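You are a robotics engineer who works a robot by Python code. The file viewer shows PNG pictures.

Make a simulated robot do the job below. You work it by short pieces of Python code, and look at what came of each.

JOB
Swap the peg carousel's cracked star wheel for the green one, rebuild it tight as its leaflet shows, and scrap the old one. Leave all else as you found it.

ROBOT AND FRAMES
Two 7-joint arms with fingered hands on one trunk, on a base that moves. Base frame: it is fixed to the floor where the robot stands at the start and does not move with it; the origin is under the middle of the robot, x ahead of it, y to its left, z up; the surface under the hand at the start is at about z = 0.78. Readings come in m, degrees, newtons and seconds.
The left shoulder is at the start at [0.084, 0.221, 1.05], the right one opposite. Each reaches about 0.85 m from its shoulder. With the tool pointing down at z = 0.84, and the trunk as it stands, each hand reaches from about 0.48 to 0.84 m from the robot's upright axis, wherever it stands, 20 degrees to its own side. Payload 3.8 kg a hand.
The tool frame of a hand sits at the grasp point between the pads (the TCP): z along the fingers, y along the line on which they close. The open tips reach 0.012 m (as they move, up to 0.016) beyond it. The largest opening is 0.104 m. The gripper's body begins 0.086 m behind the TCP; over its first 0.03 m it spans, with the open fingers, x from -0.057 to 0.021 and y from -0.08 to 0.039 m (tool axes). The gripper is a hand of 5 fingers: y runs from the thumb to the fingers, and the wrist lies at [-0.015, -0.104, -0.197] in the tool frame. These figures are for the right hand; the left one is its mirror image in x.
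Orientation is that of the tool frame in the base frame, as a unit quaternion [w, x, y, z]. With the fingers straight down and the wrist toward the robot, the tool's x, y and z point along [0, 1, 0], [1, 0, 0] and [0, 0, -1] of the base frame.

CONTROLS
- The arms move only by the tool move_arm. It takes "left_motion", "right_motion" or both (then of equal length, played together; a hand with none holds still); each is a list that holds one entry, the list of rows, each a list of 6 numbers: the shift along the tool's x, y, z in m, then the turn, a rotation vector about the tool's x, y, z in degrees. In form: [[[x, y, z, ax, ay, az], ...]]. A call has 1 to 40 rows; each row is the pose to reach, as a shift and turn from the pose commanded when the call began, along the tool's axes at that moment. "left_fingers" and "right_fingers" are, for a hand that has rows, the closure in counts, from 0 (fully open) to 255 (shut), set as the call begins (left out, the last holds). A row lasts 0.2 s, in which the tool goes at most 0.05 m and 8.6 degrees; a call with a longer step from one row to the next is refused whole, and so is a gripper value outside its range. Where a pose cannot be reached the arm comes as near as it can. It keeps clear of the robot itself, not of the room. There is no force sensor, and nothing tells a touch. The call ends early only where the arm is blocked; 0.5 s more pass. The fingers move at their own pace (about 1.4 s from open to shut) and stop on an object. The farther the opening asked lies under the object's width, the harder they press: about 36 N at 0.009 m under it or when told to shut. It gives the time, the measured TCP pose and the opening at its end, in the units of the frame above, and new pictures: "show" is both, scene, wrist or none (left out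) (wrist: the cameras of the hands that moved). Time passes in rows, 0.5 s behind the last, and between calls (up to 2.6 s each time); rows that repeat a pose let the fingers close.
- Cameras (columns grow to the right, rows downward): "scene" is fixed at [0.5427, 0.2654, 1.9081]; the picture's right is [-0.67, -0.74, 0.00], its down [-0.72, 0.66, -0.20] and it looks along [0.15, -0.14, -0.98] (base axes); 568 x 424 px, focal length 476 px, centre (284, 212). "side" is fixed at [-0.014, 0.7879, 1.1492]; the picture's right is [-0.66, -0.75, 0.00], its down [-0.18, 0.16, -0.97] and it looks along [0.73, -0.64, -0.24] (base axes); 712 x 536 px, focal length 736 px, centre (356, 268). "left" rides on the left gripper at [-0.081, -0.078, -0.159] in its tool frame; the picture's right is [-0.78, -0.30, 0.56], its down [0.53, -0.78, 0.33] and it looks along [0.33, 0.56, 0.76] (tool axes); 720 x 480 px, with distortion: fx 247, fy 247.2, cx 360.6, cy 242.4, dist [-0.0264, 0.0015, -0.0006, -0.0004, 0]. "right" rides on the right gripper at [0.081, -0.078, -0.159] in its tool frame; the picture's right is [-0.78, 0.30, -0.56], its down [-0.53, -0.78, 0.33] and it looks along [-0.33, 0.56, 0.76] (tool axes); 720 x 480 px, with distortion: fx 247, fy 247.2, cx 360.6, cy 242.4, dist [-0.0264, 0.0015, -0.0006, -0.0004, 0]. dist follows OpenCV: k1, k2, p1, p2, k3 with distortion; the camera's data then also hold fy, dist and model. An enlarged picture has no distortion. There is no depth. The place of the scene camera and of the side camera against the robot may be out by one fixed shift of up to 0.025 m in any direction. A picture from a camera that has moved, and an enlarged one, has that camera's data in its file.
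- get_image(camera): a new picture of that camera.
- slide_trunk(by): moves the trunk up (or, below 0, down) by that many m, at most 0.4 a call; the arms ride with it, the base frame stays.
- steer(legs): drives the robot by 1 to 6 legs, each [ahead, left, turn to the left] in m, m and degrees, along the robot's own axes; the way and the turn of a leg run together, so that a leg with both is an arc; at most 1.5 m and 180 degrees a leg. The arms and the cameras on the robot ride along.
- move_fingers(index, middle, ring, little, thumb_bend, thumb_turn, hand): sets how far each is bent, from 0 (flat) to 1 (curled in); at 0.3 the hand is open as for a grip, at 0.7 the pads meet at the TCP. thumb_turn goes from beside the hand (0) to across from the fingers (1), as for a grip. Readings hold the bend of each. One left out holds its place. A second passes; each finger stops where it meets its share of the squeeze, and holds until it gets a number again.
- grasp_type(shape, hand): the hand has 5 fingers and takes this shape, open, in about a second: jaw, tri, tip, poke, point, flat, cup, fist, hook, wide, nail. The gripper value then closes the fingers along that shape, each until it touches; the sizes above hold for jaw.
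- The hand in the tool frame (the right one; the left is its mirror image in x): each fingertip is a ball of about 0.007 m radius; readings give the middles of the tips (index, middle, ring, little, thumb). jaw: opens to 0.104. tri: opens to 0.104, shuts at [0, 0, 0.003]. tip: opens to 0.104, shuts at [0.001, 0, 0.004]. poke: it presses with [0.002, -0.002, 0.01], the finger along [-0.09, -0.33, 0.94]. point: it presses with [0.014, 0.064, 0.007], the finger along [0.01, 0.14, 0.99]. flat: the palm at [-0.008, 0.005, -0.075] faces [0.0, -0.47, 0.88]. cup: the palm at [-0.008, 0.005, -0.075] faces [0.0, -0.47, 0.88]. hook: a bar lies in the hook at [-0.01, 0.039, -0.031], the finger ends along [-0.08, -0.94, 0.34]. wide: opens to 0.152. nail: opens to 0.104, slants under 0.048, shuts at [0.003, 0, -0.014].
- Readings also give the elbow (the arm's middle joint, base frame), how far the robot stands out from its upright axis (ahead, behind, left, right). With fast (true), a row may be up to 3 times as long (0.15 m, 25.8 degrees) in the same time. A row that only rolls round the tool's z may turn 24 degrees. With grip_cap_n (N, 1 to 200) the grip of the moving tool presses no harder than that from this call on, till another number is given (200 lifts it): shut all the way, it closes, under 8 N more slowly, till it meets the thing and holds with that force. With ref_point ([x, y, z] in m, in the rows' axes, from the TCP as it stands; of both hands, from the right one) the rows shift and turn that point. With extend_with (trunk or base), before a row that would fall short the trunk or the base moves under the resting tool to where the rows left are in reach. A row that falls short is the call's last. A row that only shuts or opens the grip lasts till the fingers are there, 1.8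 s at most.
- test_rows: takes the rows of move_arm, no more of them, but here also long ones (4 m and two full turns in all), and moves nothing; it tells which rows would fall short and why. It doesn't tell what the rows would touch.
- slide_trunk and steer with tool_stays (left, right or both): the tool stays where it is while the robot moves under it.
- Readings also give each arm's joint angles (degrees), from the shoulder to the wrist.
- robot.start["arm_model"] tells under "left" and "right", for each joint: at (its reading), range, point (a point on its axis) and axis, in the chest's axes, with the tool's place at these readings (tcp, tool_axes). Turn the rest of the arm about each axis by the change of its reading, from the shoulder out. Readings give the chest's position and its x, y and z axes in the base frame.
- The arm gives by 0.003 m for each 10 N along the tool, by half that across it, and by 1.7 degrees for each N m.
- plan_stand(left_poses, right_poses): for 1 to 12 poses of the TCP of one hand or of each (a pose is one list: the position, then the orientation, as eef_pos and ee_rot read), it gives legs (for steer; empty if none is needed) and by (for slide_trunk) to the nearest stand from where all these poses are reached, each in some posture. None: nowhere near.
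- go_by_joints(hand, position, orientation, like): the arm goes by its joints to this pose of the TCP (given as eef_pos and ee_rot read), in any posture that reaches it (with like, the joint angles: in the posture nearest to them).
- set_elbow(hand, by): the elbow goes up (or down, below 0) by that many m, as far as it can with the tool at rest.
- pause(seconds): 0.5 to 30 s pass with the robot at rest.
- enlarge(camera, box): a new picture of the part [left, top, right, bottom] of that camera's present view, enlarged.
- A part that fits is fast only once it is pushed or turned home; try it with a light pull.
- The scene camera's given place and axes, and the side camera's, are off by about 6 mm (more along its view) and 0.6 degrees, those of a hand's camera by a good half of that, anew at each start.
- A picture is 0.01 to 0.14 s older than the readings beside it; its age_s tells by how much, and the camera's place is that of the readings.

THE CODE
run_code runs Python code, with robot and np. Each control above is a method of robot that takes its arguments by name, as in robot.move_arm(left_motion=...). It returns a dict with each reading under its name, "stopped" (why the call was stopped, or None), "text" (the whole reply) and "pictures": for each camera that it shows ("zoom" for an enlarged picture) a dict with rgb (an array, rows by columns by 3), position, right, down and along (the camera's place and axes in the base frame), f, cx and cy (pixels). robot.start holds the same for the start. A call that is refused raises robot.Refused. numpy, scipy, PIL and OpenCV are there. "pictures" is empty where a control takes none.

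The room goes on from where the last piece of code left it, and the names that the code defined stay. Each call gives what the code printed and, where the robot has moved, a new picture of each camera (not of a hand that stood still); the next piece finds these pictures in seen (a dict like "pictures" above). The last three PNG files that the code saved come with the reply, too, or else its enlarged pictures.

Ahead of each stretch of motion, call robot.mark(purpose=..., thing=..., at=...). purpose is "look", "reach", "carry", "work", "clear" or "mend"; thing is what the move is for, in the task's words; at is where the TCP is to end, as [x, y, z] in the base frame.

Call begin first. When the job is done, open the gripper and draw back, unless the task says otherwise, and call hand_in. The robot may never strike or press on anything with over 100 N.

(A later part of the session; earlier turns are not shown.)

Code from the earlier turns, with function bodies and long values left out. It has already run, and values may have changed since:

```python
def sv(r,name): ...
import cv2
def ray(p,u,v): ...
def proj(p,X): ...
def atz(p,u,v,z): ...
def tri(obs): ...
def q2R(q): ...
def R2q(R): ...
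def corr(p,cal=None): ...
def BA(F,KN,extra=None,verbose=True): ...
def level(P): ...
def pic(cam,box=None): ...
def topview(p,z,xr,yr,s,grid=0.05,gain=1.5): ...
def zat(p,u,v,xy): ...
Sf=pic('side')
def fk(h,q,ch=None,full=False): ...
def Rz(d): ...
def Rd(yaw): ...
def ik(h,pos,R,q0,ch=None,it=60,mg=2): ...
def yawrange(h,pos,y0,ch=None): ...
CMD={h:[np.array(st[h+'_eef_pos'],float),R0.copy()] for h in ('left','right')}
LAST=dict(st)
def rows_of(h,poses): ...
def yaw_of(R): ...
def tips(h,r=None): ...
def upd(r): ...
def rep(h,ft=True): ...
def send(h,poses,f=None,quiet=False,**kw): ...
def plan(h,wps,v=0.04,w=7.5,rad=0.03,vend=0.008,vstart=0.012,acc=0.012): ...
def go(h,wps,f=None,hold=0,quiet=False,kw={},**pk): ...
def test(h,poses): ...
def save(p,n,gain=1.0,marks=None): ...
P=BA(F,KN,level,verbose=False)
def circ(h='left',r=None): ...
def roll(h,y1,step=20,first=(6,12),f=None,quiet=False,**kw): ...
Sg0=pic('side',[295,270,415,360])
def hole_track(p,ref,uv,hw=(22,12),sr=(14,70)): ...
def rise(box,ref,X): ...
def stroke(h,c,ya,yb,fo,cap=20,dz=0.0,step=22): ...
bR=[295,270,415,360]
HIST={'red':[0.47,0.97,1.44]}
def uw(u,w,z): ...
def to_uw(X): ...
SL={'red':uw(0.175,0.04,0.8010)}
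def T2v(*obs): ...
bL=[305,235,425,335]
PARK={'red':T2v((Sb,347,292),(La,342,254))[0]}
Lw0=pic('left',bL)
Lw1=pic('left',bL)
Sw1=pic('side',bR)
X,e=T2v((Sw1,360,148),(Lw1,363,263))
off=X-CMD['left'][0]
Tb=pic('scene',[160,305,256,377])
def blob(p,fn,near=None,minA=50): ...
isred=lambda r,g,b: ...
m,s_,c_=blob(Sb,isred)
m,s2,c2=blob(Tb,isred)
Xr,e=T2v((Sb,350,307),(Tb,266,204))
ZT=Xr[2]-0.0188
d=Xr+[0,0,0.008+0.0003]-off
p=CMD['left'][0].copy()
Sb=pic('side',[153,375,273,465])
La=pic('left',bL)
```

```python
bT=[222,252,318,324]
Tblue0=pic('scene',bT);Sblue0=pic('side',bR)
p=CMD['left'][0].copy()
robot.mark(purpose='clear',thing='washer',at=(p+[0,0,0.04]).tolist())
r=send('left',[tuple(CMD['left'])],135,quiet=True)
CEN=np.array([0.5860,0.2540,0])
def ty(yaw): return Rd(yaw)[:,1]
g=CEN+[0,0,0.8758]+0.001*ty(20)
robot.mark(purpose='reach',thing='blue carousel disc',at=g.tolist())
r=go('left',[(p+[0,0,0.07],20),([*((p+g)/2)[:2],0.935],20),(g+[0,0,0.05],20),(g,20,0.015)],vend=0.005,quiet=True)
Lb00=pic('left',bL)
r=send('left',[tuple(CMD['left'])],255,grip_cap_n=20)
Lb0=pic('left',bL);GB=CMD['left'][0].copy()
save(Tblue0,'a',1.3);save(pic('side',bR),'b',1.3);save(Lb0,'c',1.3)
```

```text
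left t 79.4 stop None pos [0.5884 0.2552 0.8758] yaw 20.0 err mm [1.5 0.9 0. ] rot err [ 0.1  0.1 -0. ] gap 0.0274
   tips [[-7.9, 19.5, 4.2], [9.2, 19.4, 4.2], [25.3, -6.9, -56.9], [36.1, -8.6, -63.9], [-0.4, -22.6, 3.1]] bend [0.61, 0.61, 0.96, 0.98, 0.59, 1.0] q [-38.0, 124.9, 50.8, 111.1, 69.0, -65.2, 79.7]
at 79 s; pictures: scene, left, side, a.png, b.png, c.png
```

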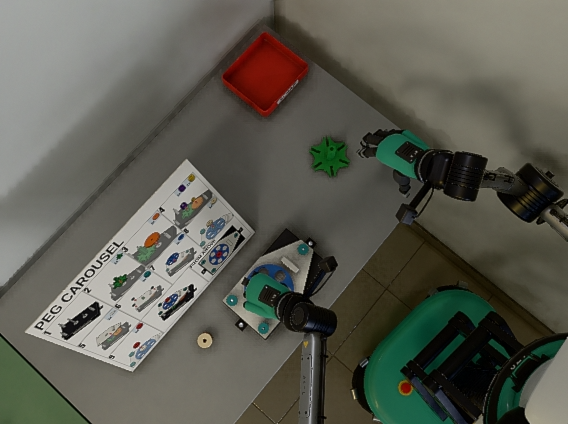

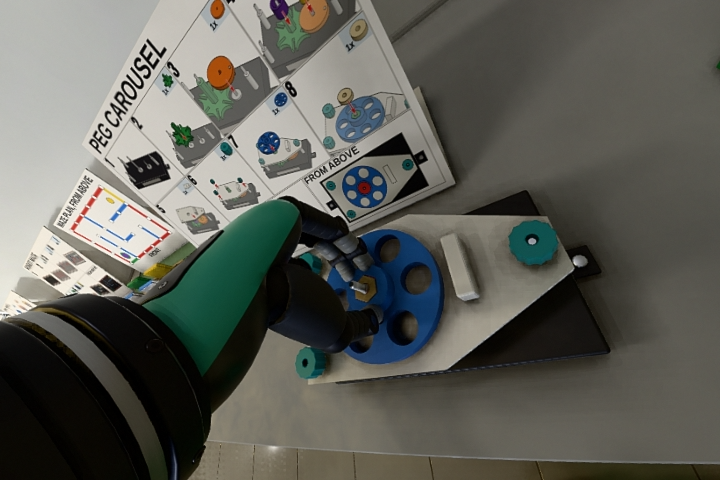

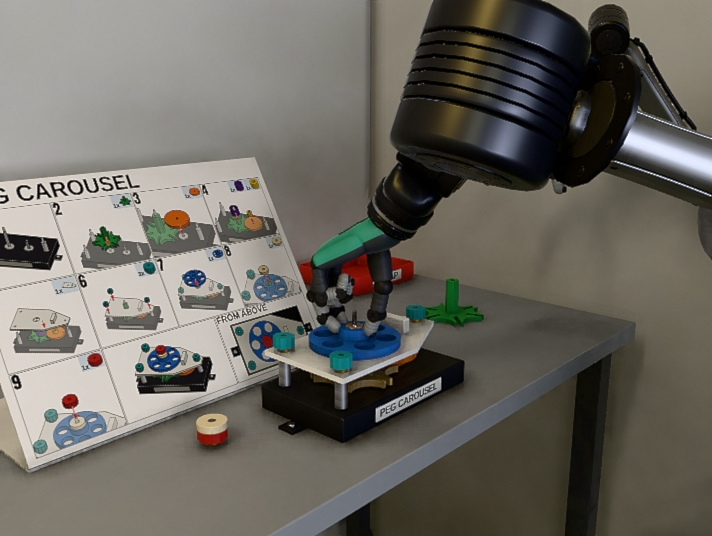

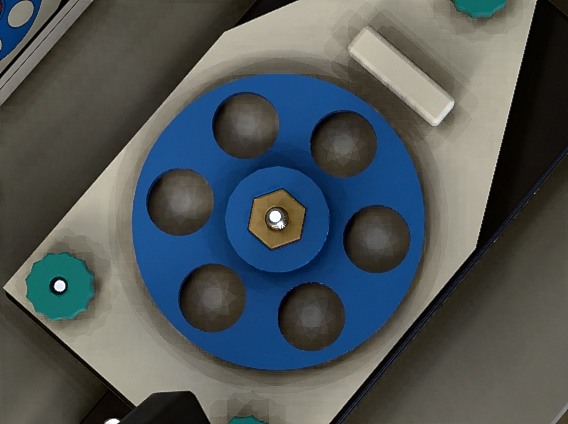

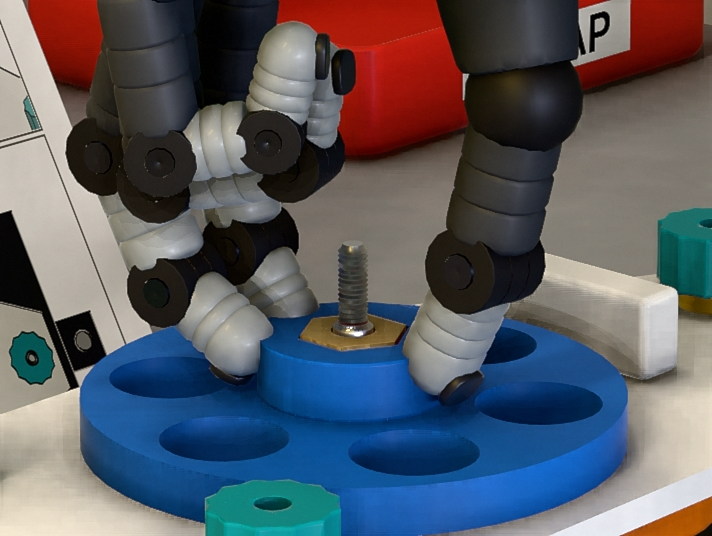

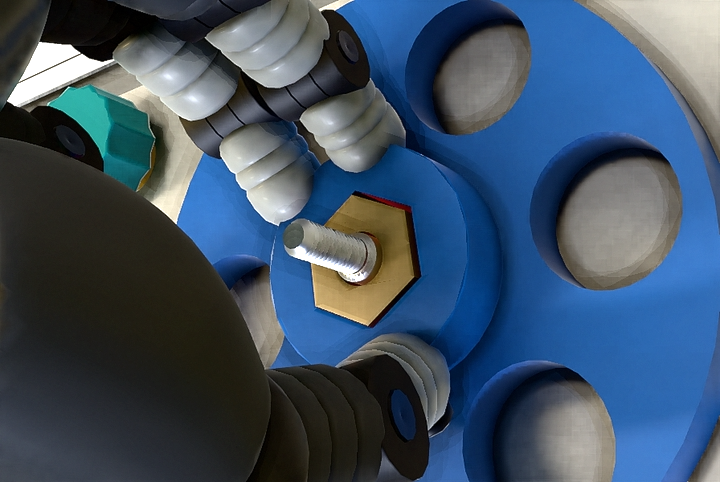

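```python
p=CMD['left'][0].copy()
d=uw(0.305,0.02,GB[2]-0.8535+ZT+0.0005)
robot.mark(purpose='carry',thing='blue carousel disc',at=d.tolist())
r=go('left',[(p+[0,0,0.058],20,0.01)],vstart=0.004,vend=0.008)
Lb1=pic('left',bL);Sb1=pic('side',[295,260,415,350])
save(Sb1,'a',1.3);save(Lb1,'b',1.3)
```

```text
left t 81.1 stop None pos [0.5875 0.2549 0.9328] yaw 20.0 err mm [ 0.6  0.6 -1. ] rot err [ 0.   0.3 -0. ] gap 0.0225
   tips [[-9.5, 18.4, 4.2], [10.6, 18.2, 3.7], [24.6, -4.9, -65.6], [36.9, -5.3, -70.1], [-0.5, -20.2, 3.2]] bend [0.61, 0.61, 1.0, 1.0, 0.61, 1.0] q [-32.4, 125.3, 53.4, 109.1, 76.3, -69.6, 74.0]
at 81 s; pictures: scene, left, side, a.png, b.png
```

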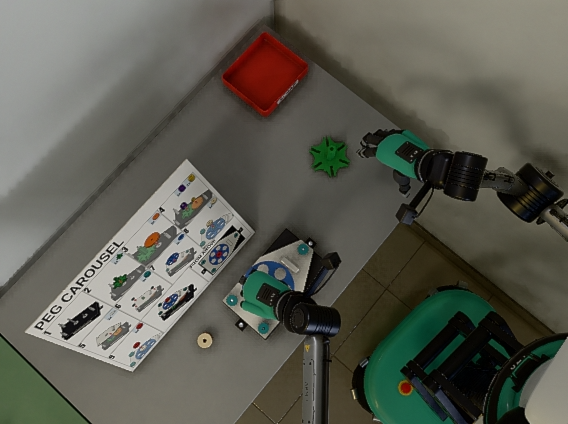

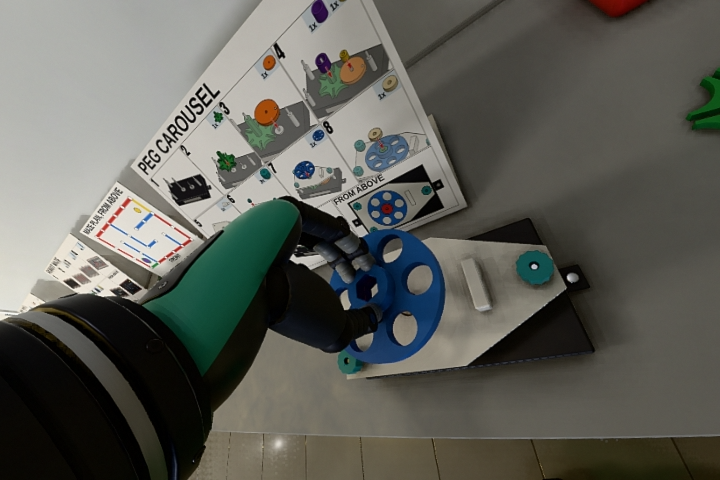

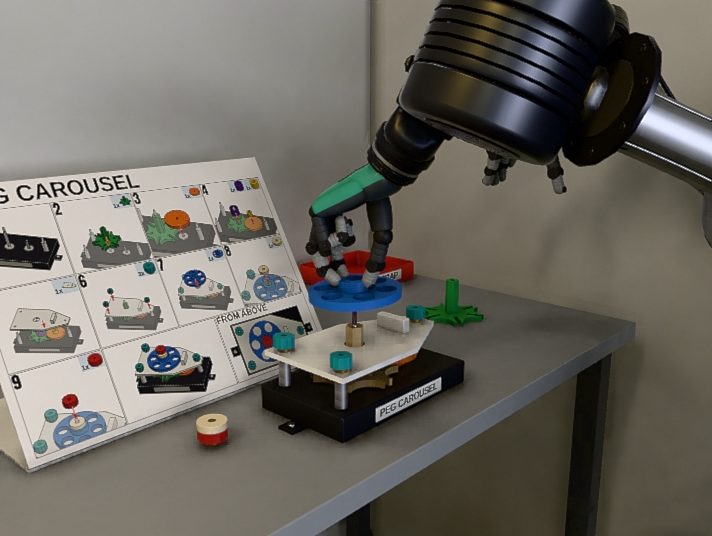

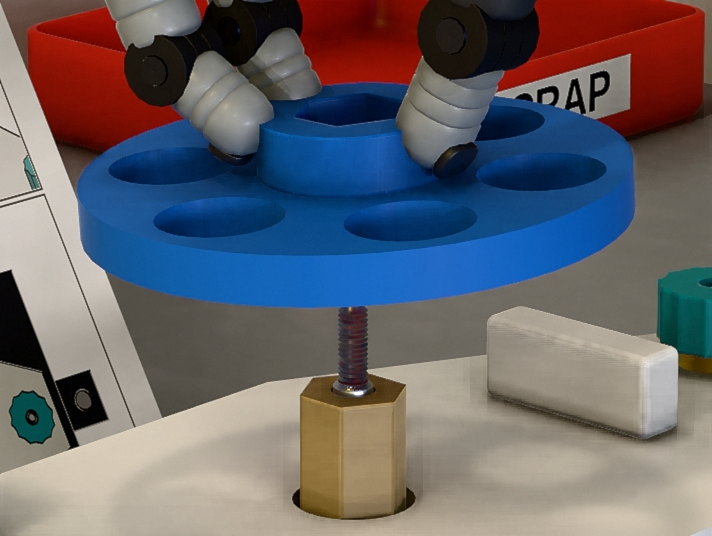

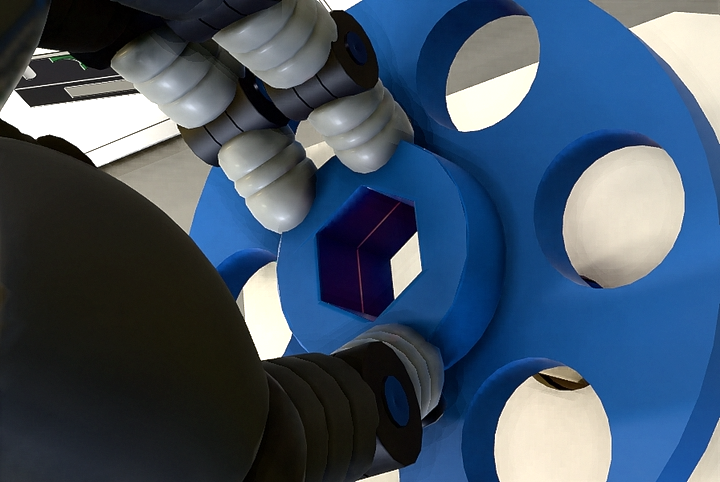

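```python
p=CMD['left'][0].copy()
d=uw(0.305,0.02,GB[2]-0.8535+ZT+0.0012);SL['blue']=d.copy()
r=go('left',[([*(p+0.6*(d-p))[:2],0.925],20),(d+[0,0,0.06],20),(d,20,0.015)],v=0.035,vend=0.004,rad=0.035)
uv=proj(corr(Sf),d);print(uv)
Sb=pic('side',[max(0,uv[0]-80),uv[1]-60,max(0,uv[0]-80)+160,min(536,uv[1]+60)]);La=pic('left',bL);save(Sb,'a',1.3);save(La,'b',1.3)
```

```text
left t 84.4 stop None pos [0.5703 0.5608 0.8043] yaw 20.0 err mm [ 0.2  1.1 -0.4] rot err [ 0.2  0.1 -0. ] gap 0.023
   tips [[-8.7, 19.4, 3.7], [9.0, 17.2, 3.9], [24.6, -4.9, -65.6], [36.9, -5.3, -70.1], [-1.1, -20.4, 2.7]] bend [0.61, 0.63, 1.0, 1.0, 0.6, 1.0] q [-35.1, 98.2, 38.3, 84.6, 79.5, -44.2, 28.1]
[109.5601 475.6523]
at 84 s; pictures: scene, left, side, a.png, b.png
```

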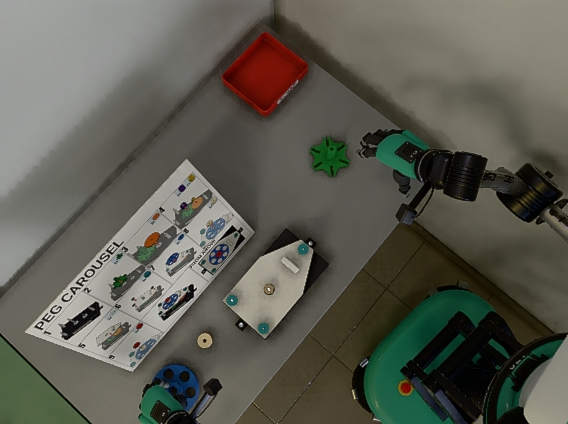

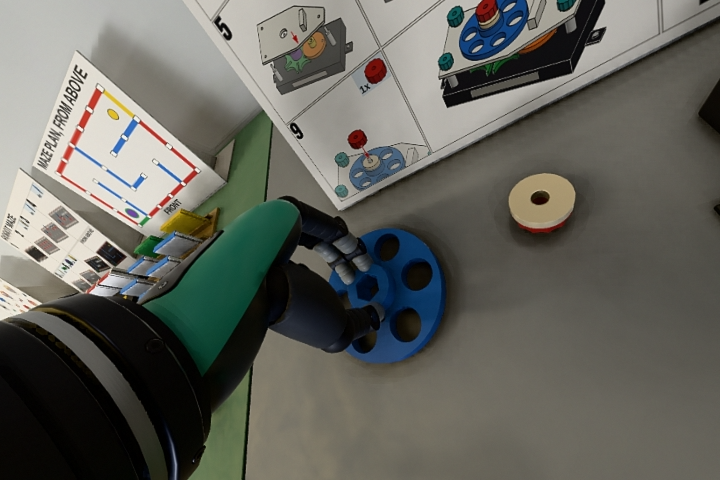

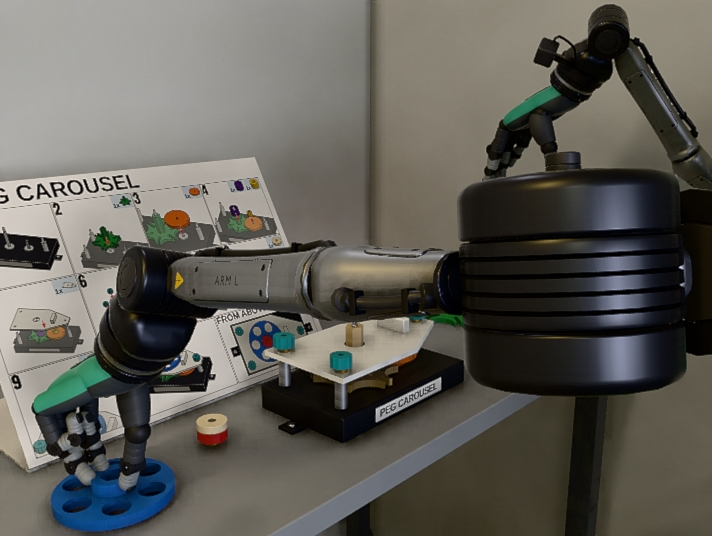

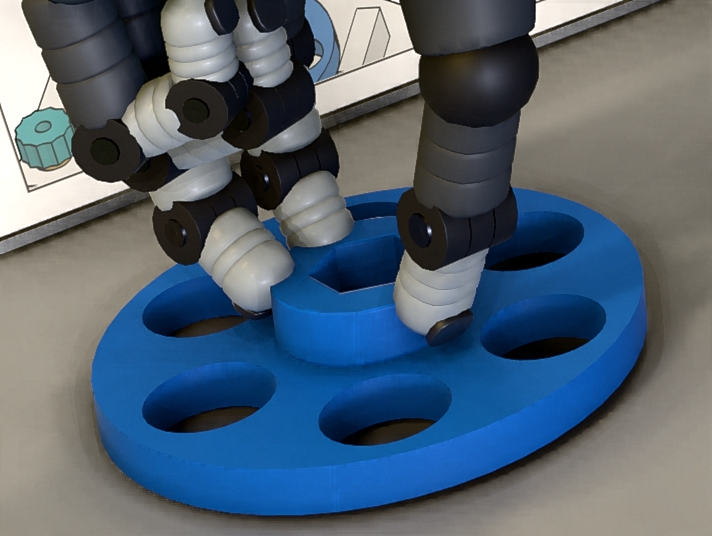

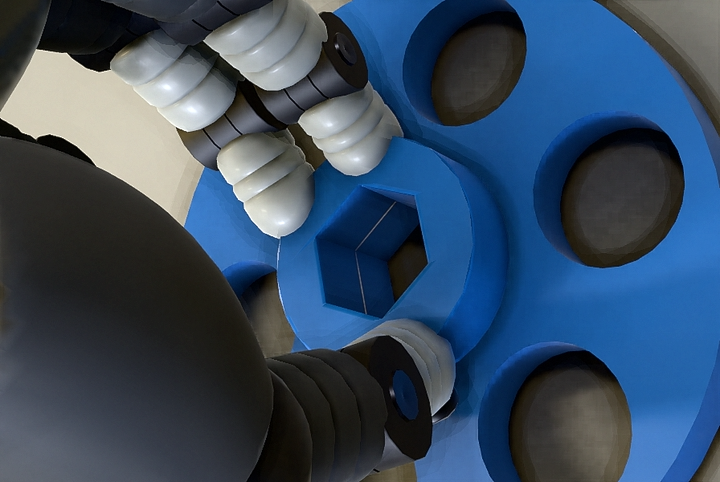

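```python
Tplate0=pic('scene',[205,220,365,340]);Thex0=pic('scene',bT)
p=CMD['left'][0].copy()
robot.mark(purpose='clear',thing='blue carousel disc',at=(p+[0,0,0.04]).tolist())
r=send('left',[tuple(CMD['left'])],140,quiet=True)
NUT={k:np.array([P[k][0]+0.0001,P[k][1]-0.0004,0.8690]) for k in 'ABC'}
for k in 'ABC':
    c=NUT[k];print(k)
    test('left',[(p+[0,0,0.1],Rd(20)),(c+[0,0,.05],Rd(-30))]+[(c,Rd(y)) for y in (-60,-90,-100,-110,-120,-130,-60,0,60,70,80,90)])
save(Tplate0,'a',1.3)
```

```text
A
left hand would fall short: row 7, 8, 9 (row 7: joint 1, 2 at its end (1 is at the shoulder); short by 0.004 m and 12.0 degrees; another posture of the arm reaches the last pose; with extend_with the robot looks for a place from which the rows are in reach)
left fingertips at the last pose, as now bent (base frame): [[0.63, 0.359, 0.865], [0.613, 0.36, 0.865], [0.597, 0.322, 0.925], [0.586, 0.321, 0.931], [0.622, 0.297, 0.866]]
B
every row is in reach
left fingertips at the last pose, as now bent (base frame): [[0.542, 0.348, 0.865], [0.525, 0.349, 0.865], [0.509, 0.311, 0.925], [0.498, 0.31, 0.931], [0.534, 0.286, 0.866]]
C
left hand would fall short: row 7, 8, 9, 11, 12, 13, 14 (row 7: joint 1, 2 at its end (1 is at the shoulder); short by 0.002 m and 10.0 degrees; another posture of the arm reaches the last pose; with extend_with the robot looks for a place from which the rows are in reach)
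left fingertips at the last pose, as now bent (base frame): [[0.607, 0.171, 0.865], [0.59, 0.172, 0.865], [0.574, 0.134, 0.925], [0.563, 0.133, 0.931], [0.599, 0.109, 0.866]]
at 86 s; pictures: scene, left, side, a.png
```

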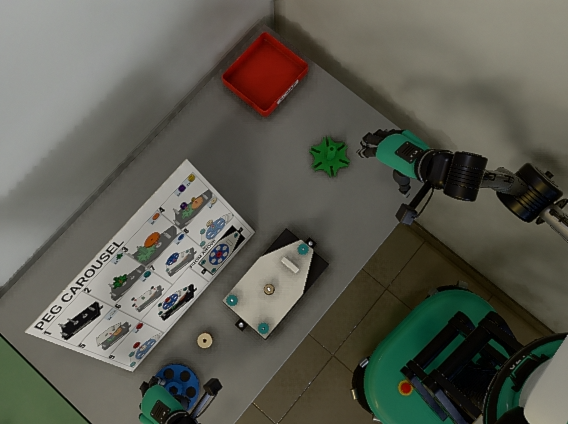

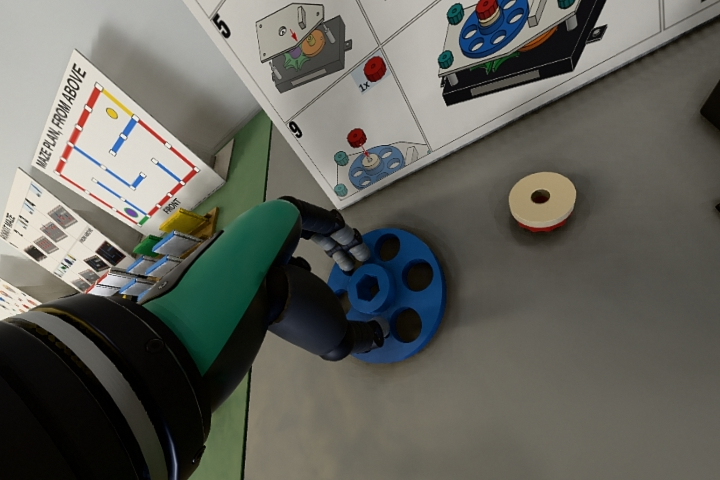

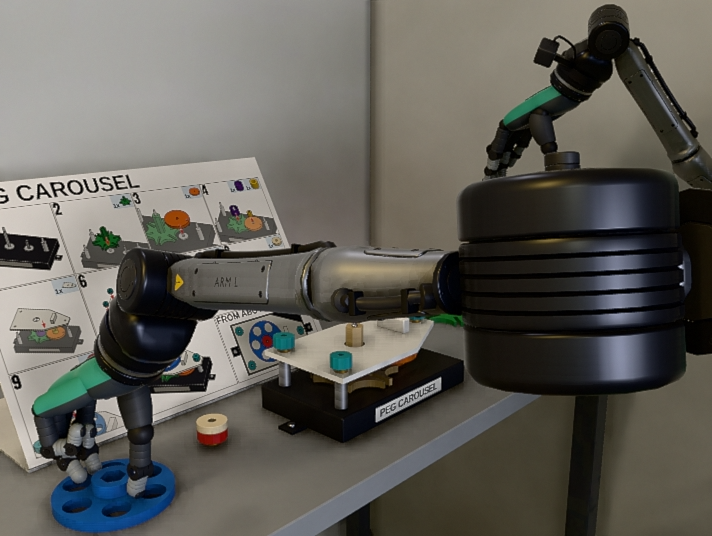

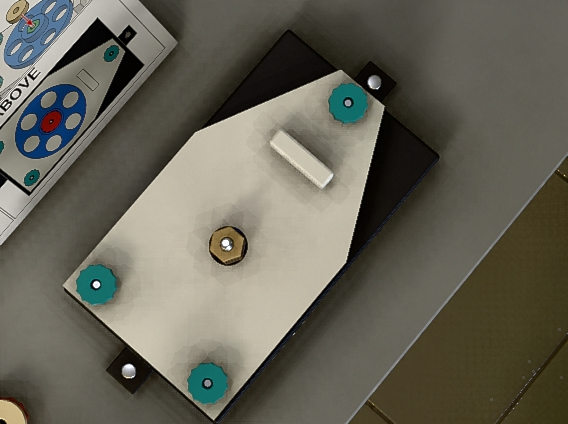

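```python
BX={'A':[224,297,344,387],'B':[281,315,401,405],'C':[355,267,475,357],'red':bR}
SREF={'A':pic('side',BX['A']),'B':pic('side',BX['B']),'red':Sg0}
RNG={'A':(-105,88),'B':(-122,85),'C':(-103,52),'red':(-120,82)}
def first_stroke(k,cap=20,dz=0.0005):
    c=CMD['left'][0].copy();ya,yb=RNG[k];D=yb-ya;n=int(np.ceil((D-28)/22));c2=c+[0,0,dz]
    ps=[(c,Rd(ya)),(c2,Rd(ya+6)),(c2,Rd(ya+18))]+[(c2,Rd(ya+18+(D-28)*i/n)) for i in range(1,n+1)]+[(c2,Rd(yb))]
    return send('left',ps,255,grip_cap_n=cap)
k='B';c=NUT[k];p=CMD['left'][0].copy()
robot.mark(purpose='reach',thing='teal nut (near left)',at=c.tolist())
r=go('left',[(p+[0,0,0.07],15),([*((p+c)/2)[:2],0.925],-45),(c+[0,0,0.045],-105),(c,RNG[k][0],0.015)],f=160,vend=0.005,w=8.3)
save(pic('side',BX[k]),'a',1.3);save(pic('left',bL),'b',1.3)
```

```text
left t 90.6 stop None pos [0.5348 0.3188 0.8688] yaw -122.0 err mm [ 1.3  1.  -0.2] rot err [-0.1 -0.1 -0. ] gap 0.0382
   tips [[-7.1, 25.7, 3.8], [9.7, 27.4, 3.9], [25.0, -7.5, -55.3], [36.3, -8.2, -62.6], [0.2, -26.4, 3.8]] bend [0.55, 0.55, 0.95, 0.96, 0.55, 1.0] q [-53.9, 128.4, 58.1, 67.6, 142.4, -95.4, -112.2]
at 91 s; pictures: scene, left, side, a.png, b.png
```

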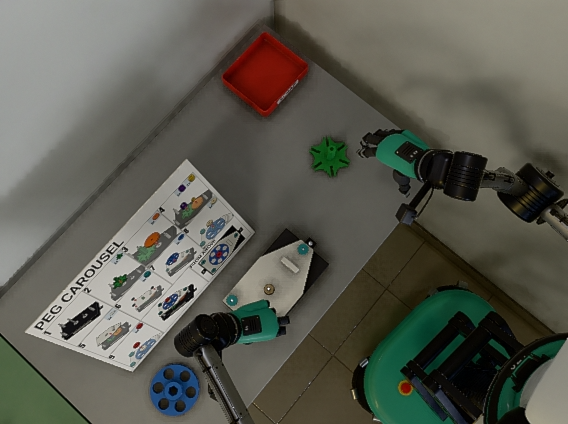

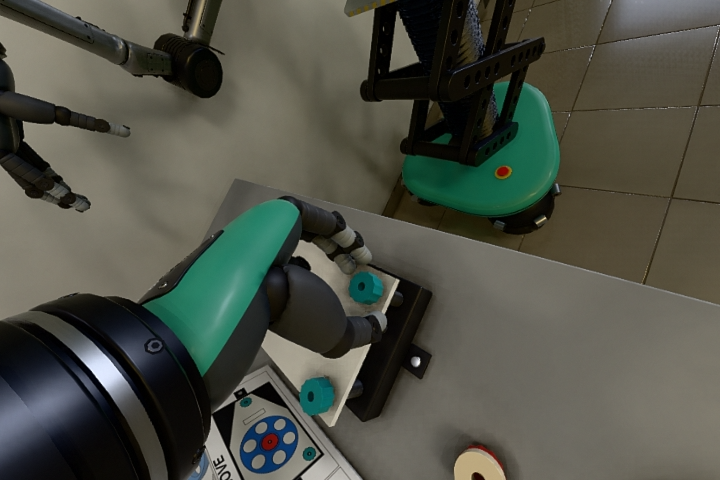

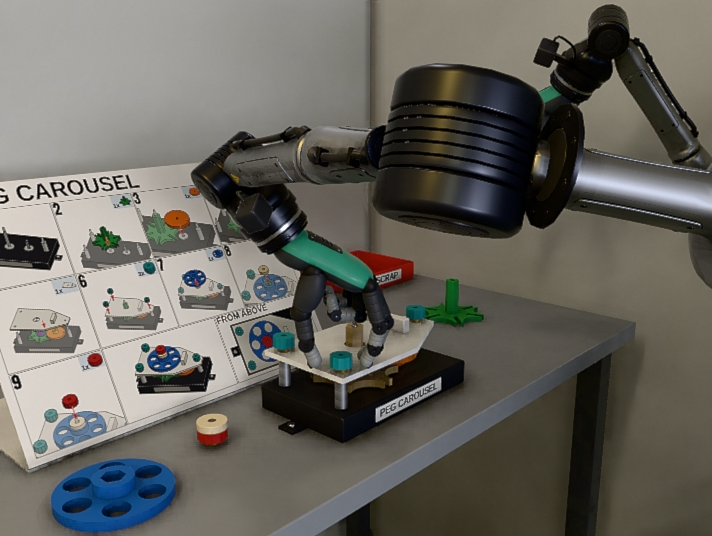

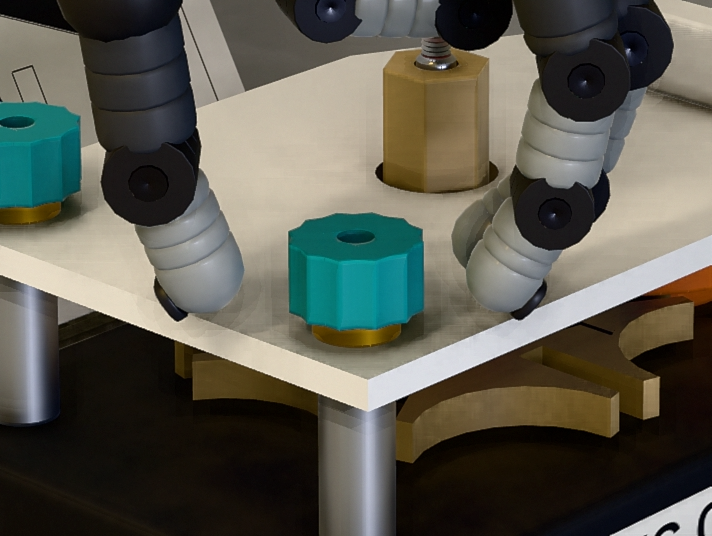

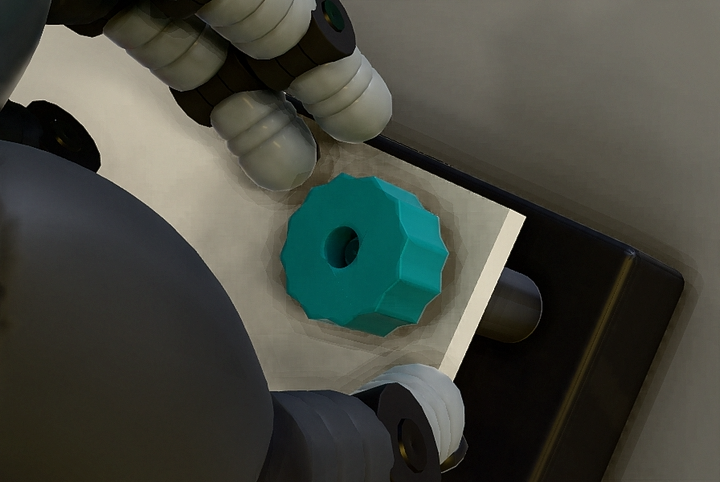

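```python
SREF['C']=pic('side',BX['C'])
def unscrew(k,fo=178,nmax=12,first=True):
    c=NUT[k];ya,yb=RNG[k];ex=(yb-ya)/360
    robot.mark(purpose='work',thing='unscrew the teal nut',at=c.tolist())
    if first:
        r=first_stroke(k);x=rise(BX[k],SREF[k],P[k]);HIST[k]=[x[0]];print(x[:3])
        if r['stopped'] or not ex-0.2<x[0]<ex+0.12: return x
    for i in range(nmax):
        hn=HIST[k][-1]
        r=stroke('left',c+[0,0,hn/1000+0.0005],ya,yb,fo,dz=0.0022 if hn>2.2 else 0.001)
        x=rise(BX[k],SREF[k],P[k]);print(x[:3]);HIST[k].append(x[0])
        if r['stopped'] or not ex-0.14<x[0]-hn<ex+0.14: break
    return x
x=unscrew('B');save(x[3],'a',1.3);save(pic('left',bL),'b',1.3)
```

```text
left t 94.4 stop None pos [0.5336 0.3178 0.869 ] yaw 85.1 err mm [ 0.1 -0.  -0.5] rot err [-0.2 -0.3  0.1] gap 0.0162
   tips [[-8.4, 14.2, 2.9], [8.8, 14.4, 3.1], [25.8, -5.4, -64.4], [36.1, -5.3, -70.3], [-0.6, -16.7, 2.5]] bend [0.65, 0.65, 1.0, 1.0, 0.63, 1.0] q [-41.2, 131.2, 51.3, 105.1, 81.0, -98.5, 133.2]
(np.float64(0.56), np.float64(0.1), 0.93)
left t 101.6 stop None pos [0.5349 0.3176 0.8698] yaw 85.3 err mm [ 1.4 -0.2 -1.3] rot err [ 0.1 -0.2  0.3] gap 0.0181
   tips [[-8.5, 14.2, 2.4], [8.0, 15.4, 3.0], [24.6, -5.1, -64.8], [36.1, -6.2, -70.3], [-0.3, -16.3, 2.2]] bend [0.65, 0.64, 1.0, 1.0, 0.62, 1.0] q [-39.9, 132.4, 49.4, 104.8, 82.3, -97.7, 133.5]
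(np.float64(1.05), np.float64(0.2), 0.89)
left t 108.7 stop None pos [0.5363 0.3183 0.871 ] yaw 85.1 err mm [ 2.8  0.5 -0.6] rot err [0.1 0.1 0.1] gap 0.0169
   tips [[-8.7, 13.9, 3.0], [9.8, 15.7, 3.3], [25.2, -5.1, -64.8], [36.8, -6.2, -70.2], [0.6, -15.7, 2.4]] bend [0.65, 0.65, 1.0, 1.0, 0.63, 1.0] q [-37.6, 133.7, 47.0, 104.7, 83.9, -96.6, 133.4]
(np.float64(1.58), np.float64(-0.1), 0.89)
left t 115.8 stop None pos [0.5337 0.318  0.872 ] yaw 84.7 err mm [ 0.2  0.2 -0.1] rot err [-0.  -0.2 -0.3] gap 0.0149
   tips [[-8.7, 14.4, 4.3], [10.6, 12.7, 3.9], [26.3, -5.4, -65.2], [37.5, -5.8, -69.3], [-0.1, -16.8, 3.6]] bend [0.65, 0.66, 1.0, 1.0, 0.63, 1.0] q [-37.8, 133.5, 46.7, 104.9, 83.6, -96.0, 133.4]
(np.float64(2.13), np.float64(0.2), 0.9)
left t 123.3 stop None pos [0.5345 0.3177 0.8735] yaw 84.8 err mm [ 1.  -0.1  0.9] rot err [-0.  -0.1 -0.2] gap 0.0149
   tips [[-7.7, 13.8, 3.2], [8.3, 13.0, 4.2], [25.0, -5.2, -64.8], [36.3, -6.8, -70.6], [-0.1, -16.1, 2.6]] bend [0.65, 0.65, 1.0, 1.0, 0.64, 1.0] q [-34.4, 135.1, 43.2, 105.0, 86.0, -94.0, 133.2]
(np.float64(2.69), np.float64(0.0), 0.92)
left t 130.3 stop None pos [0.5335 0.3178 0.8751] yaw 84.7 err mm [-0.  -0.   0.7] rot err [ 0.3 -0.2 -0.3] gap 0.0143
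   tips [[-9.4, 14.3, 4.5], [7.8, 14.4, 4.1], [24.5, -3.3, -65.6], [36.5, -5.7, -70.9], [-0.2, -15.2, 3.0]] bend [0.64, 0.65, 1.0, 1.0, 0.63, 1.0] q [-34.3, 136.0, 42.0, 105.1, 86.3, -93.1, 133.6]
(np.float64(3.29), np.float64(-0.2), 0.9)
left t 137.9 stop None pos [0.5349 0.3178 0.8753] yaw 85.0 err mm [ 1.4 -0.   0.3] rot err [ 0.1 -0.  -0. ] gap 0.0146
   tips [[-10.1, 13.4, 3.6], [8.7, 14.3, 4.3], [25.1, -3.7, -65.7], [37.3, -5.7, -69.7], [1.0, -17.0, 2.4]] bend [0.66, 0.65, 1.0, 1.0, 0.63, 1.0] q [-32.4, 137.3, 40.0, 104.7, 88.2, -92.0, 133.3]
(np.float64(3.86), np.float64(0.0), 0.89)
left t 145.3 stop None pos [0.5327 0.3188 0.8764] yaw 85.1 err mm [-0.8  1.   0.8] rot err [-0.1 -0.5  0.1] gap 0.0156
   tips [[-8.3, 13.7, 4.4], [8.5, 13.8, 3.8], [25.5, -5.1, -66.7], [36.7, -6.2, -71.7], [0.1, -16.2, 3.0]] bend [0.65, 0.65, 1.0, 1.0, 0.63, 1.0] q [-33.2, 135.8, 41.7, 105.1, 86.9, -93.0, 133.5]
(np.float64(6.31), np.float64(-5.9), 0.88)
at 145 s; pictures: scene, left, side, a.png, b.png
```

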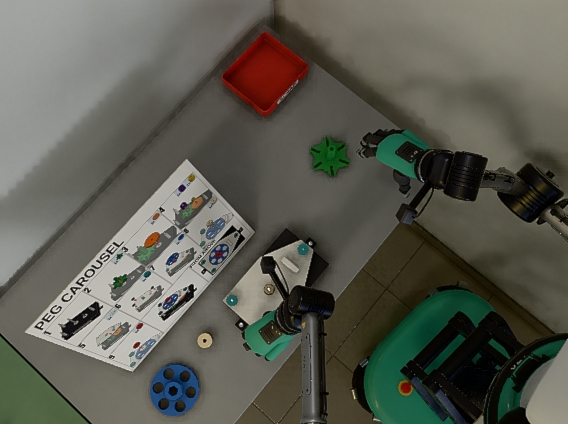

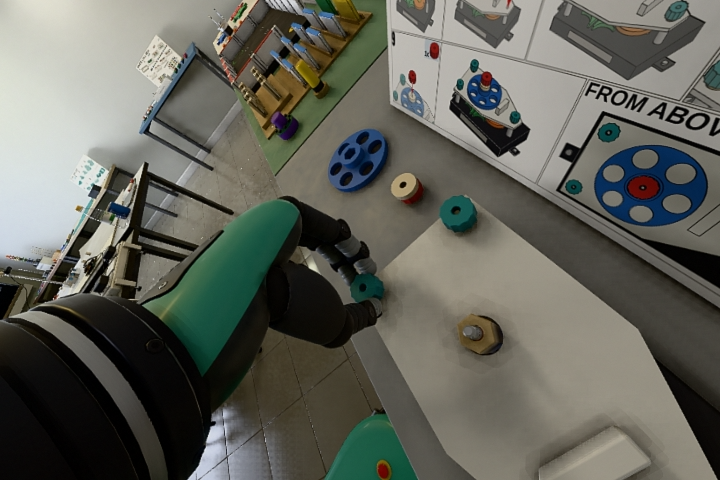

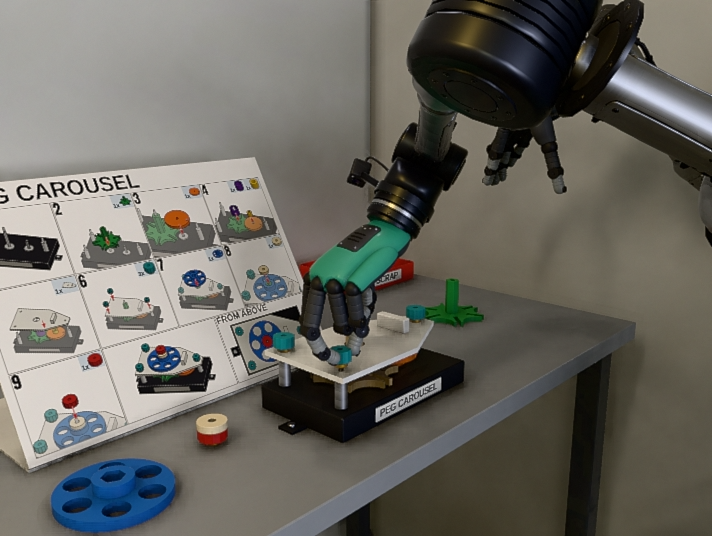

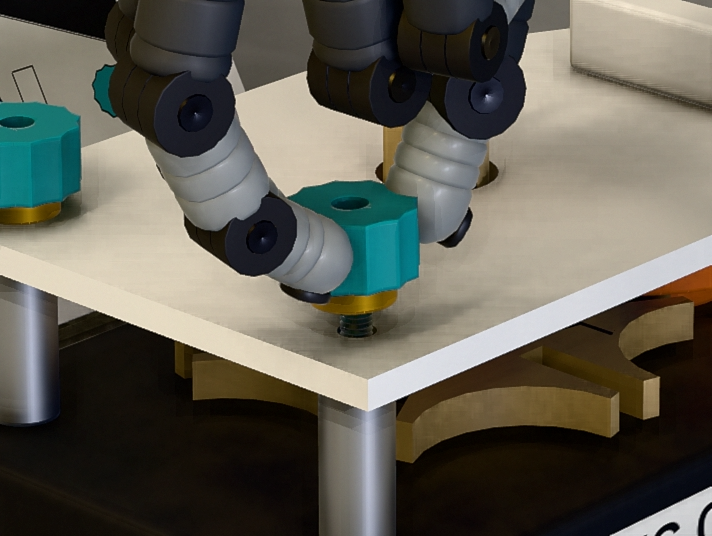

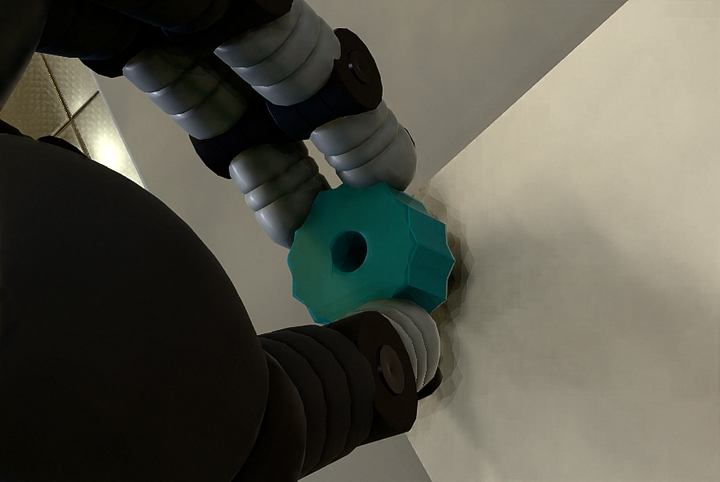

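```python
def park_nut(k,u,w,zt=0.925):
    p=CMD['left'][0].copy();y0=yaw_of(CMD['left'][1]);hb=p[2]-(0.8535+HIST[k][-1]/1000)
    d=uw(u,w,ZT+hb+0.0002);SL[k]=d.copy()
    robot.mark(purpose='carry',thing='teal nut',at=d.tolist())
    r=go('left',[(p+[0,0,0.03],y0-2,0.012),([*((p+d)/2)[:2],zt],(y0+20)/2),(d+[0,0,0.06],23),(d,20,0.02)],vstart=0.005,vend=0.004,rad=0.025)
    uv=proj(corr(Sf),d);b=[uv[0]-60,min(uv[1]-50,446),uv[0]+60,min(uv[1]+40,536)]
    return pic('side',b),b
Sb,b=park_nut('B',0.16,-0.08,0.90);save(Sb,'a',1.3);save(pic('left',bL),'b',1.3)
```

```text
left t 148.5 stop None pos [0.4881 0.4044 0.7973] yaw 20.0 err mm [0.4 0.4 0.1] rot err [ 0.1 -0.1 -0. ] gap 0.0161
   tips [[-8.3, 13.7, 4.4], [8.2, 14.7, 3.8], [25.5, -5.1, -66.7], [36.7, -6.2, -71.7], [-0.2, -16.4, 2.4]] bend [0.65, 0.65, 1.0, 1.0, 0.63, 1.0] q [-14.6, 76.8, 25.1, 123.7, 49.1, -67.8, 52.5]
at 148 s; pictures: scene, left, side, a.png, b.png
```

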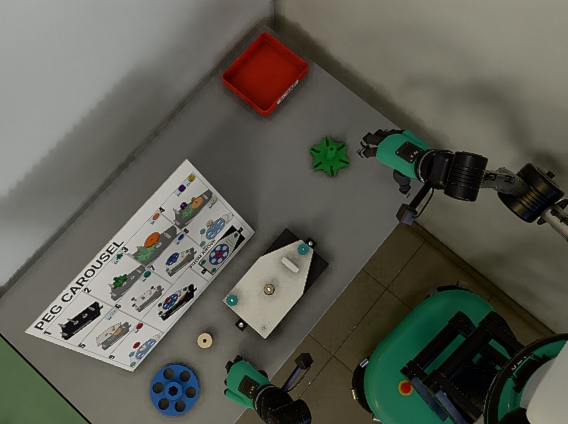

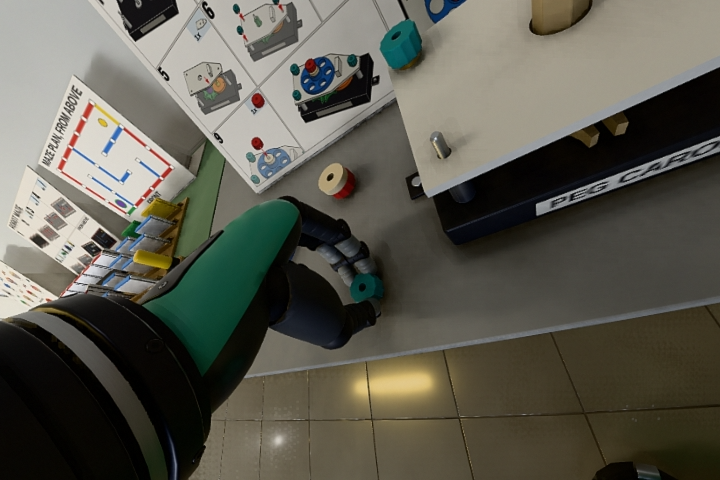

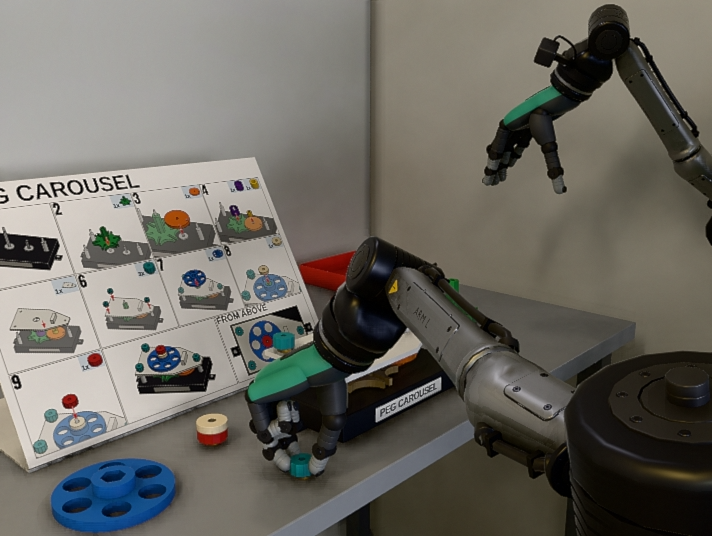

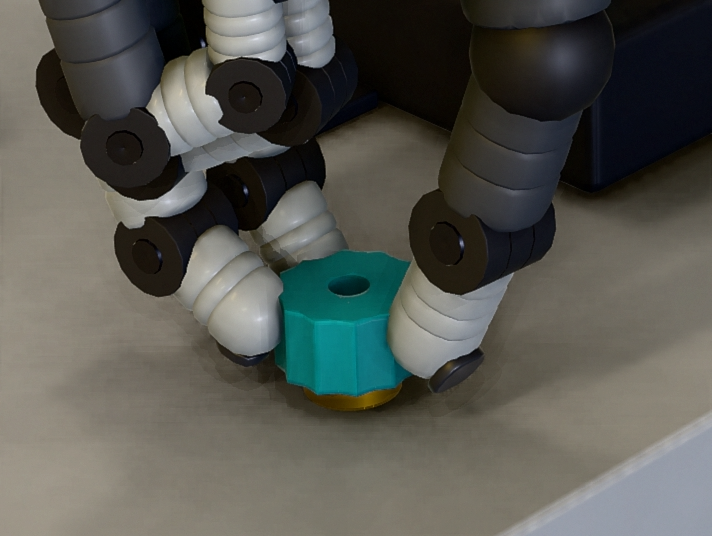

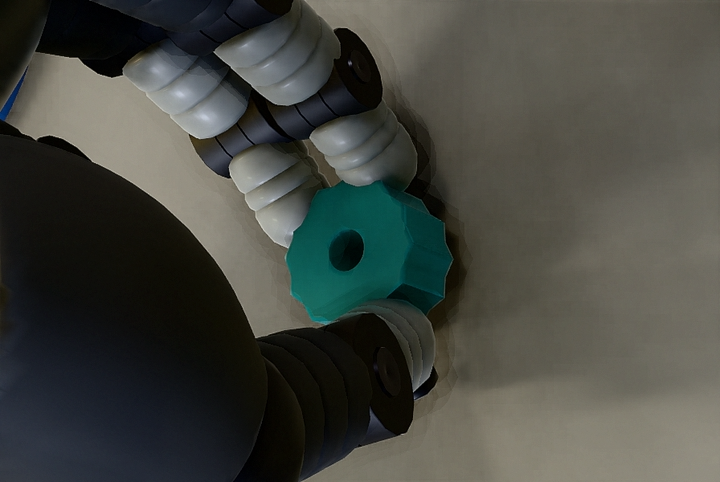

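```python
print(LAST['left_elbow'])
def goto_nut(k,thing,fo=165):
    p=CMD['left'][0].copy();c=NUT[k]+[0,0,0.0004];ya=RNG[k][0]
    robot.mark(purpose='clear',thing='teal nut',at=(p+[0,0,0.04]).tolist())
    send('left',[tuple(CMD['left'])],fo,quiet=True)
    robot.mark(purpose='reach',thing=thing,at=c.tolist())
    return go('left',[(p+[0,0,0.09],10),([*((p+c)/2)[:2],0.93],-40),(c+[0,0,0.05],ya+15),(c,ya,0.015)],vend=0.005,w=8.3)
r=goto_nut('A','teal nut (far left)')
save(pic('side',BX['A']),'a',1.3);save(pic('left',bL),'b',1.3)
```

```text
[0.0799, 0.5097, 0.9899]
left t 154.4 stop None pos [0.6237 0.3299 0.8692] yaw -104.9 err mm [ 1.6  1.4 -0.2] rot err [-0.1  0.1  0.1] gap 0.0382
   tips [[-9.5, 24.7, 4.0], [9.1, 25.2, 4.0], [25.1, -8.0, -55.2], [36.7, -7.5, -62.0], [0.1, -27.4, 3.5]] bend [0.56, 0.56, 0.95, 0.96, 0.54, 1.0] q [-66.1, 146.7, 64.3, 28.8, 146.3, -100.3, -109.7]
at 154 s; pictures: scene, left, side, a.png, b.png
```

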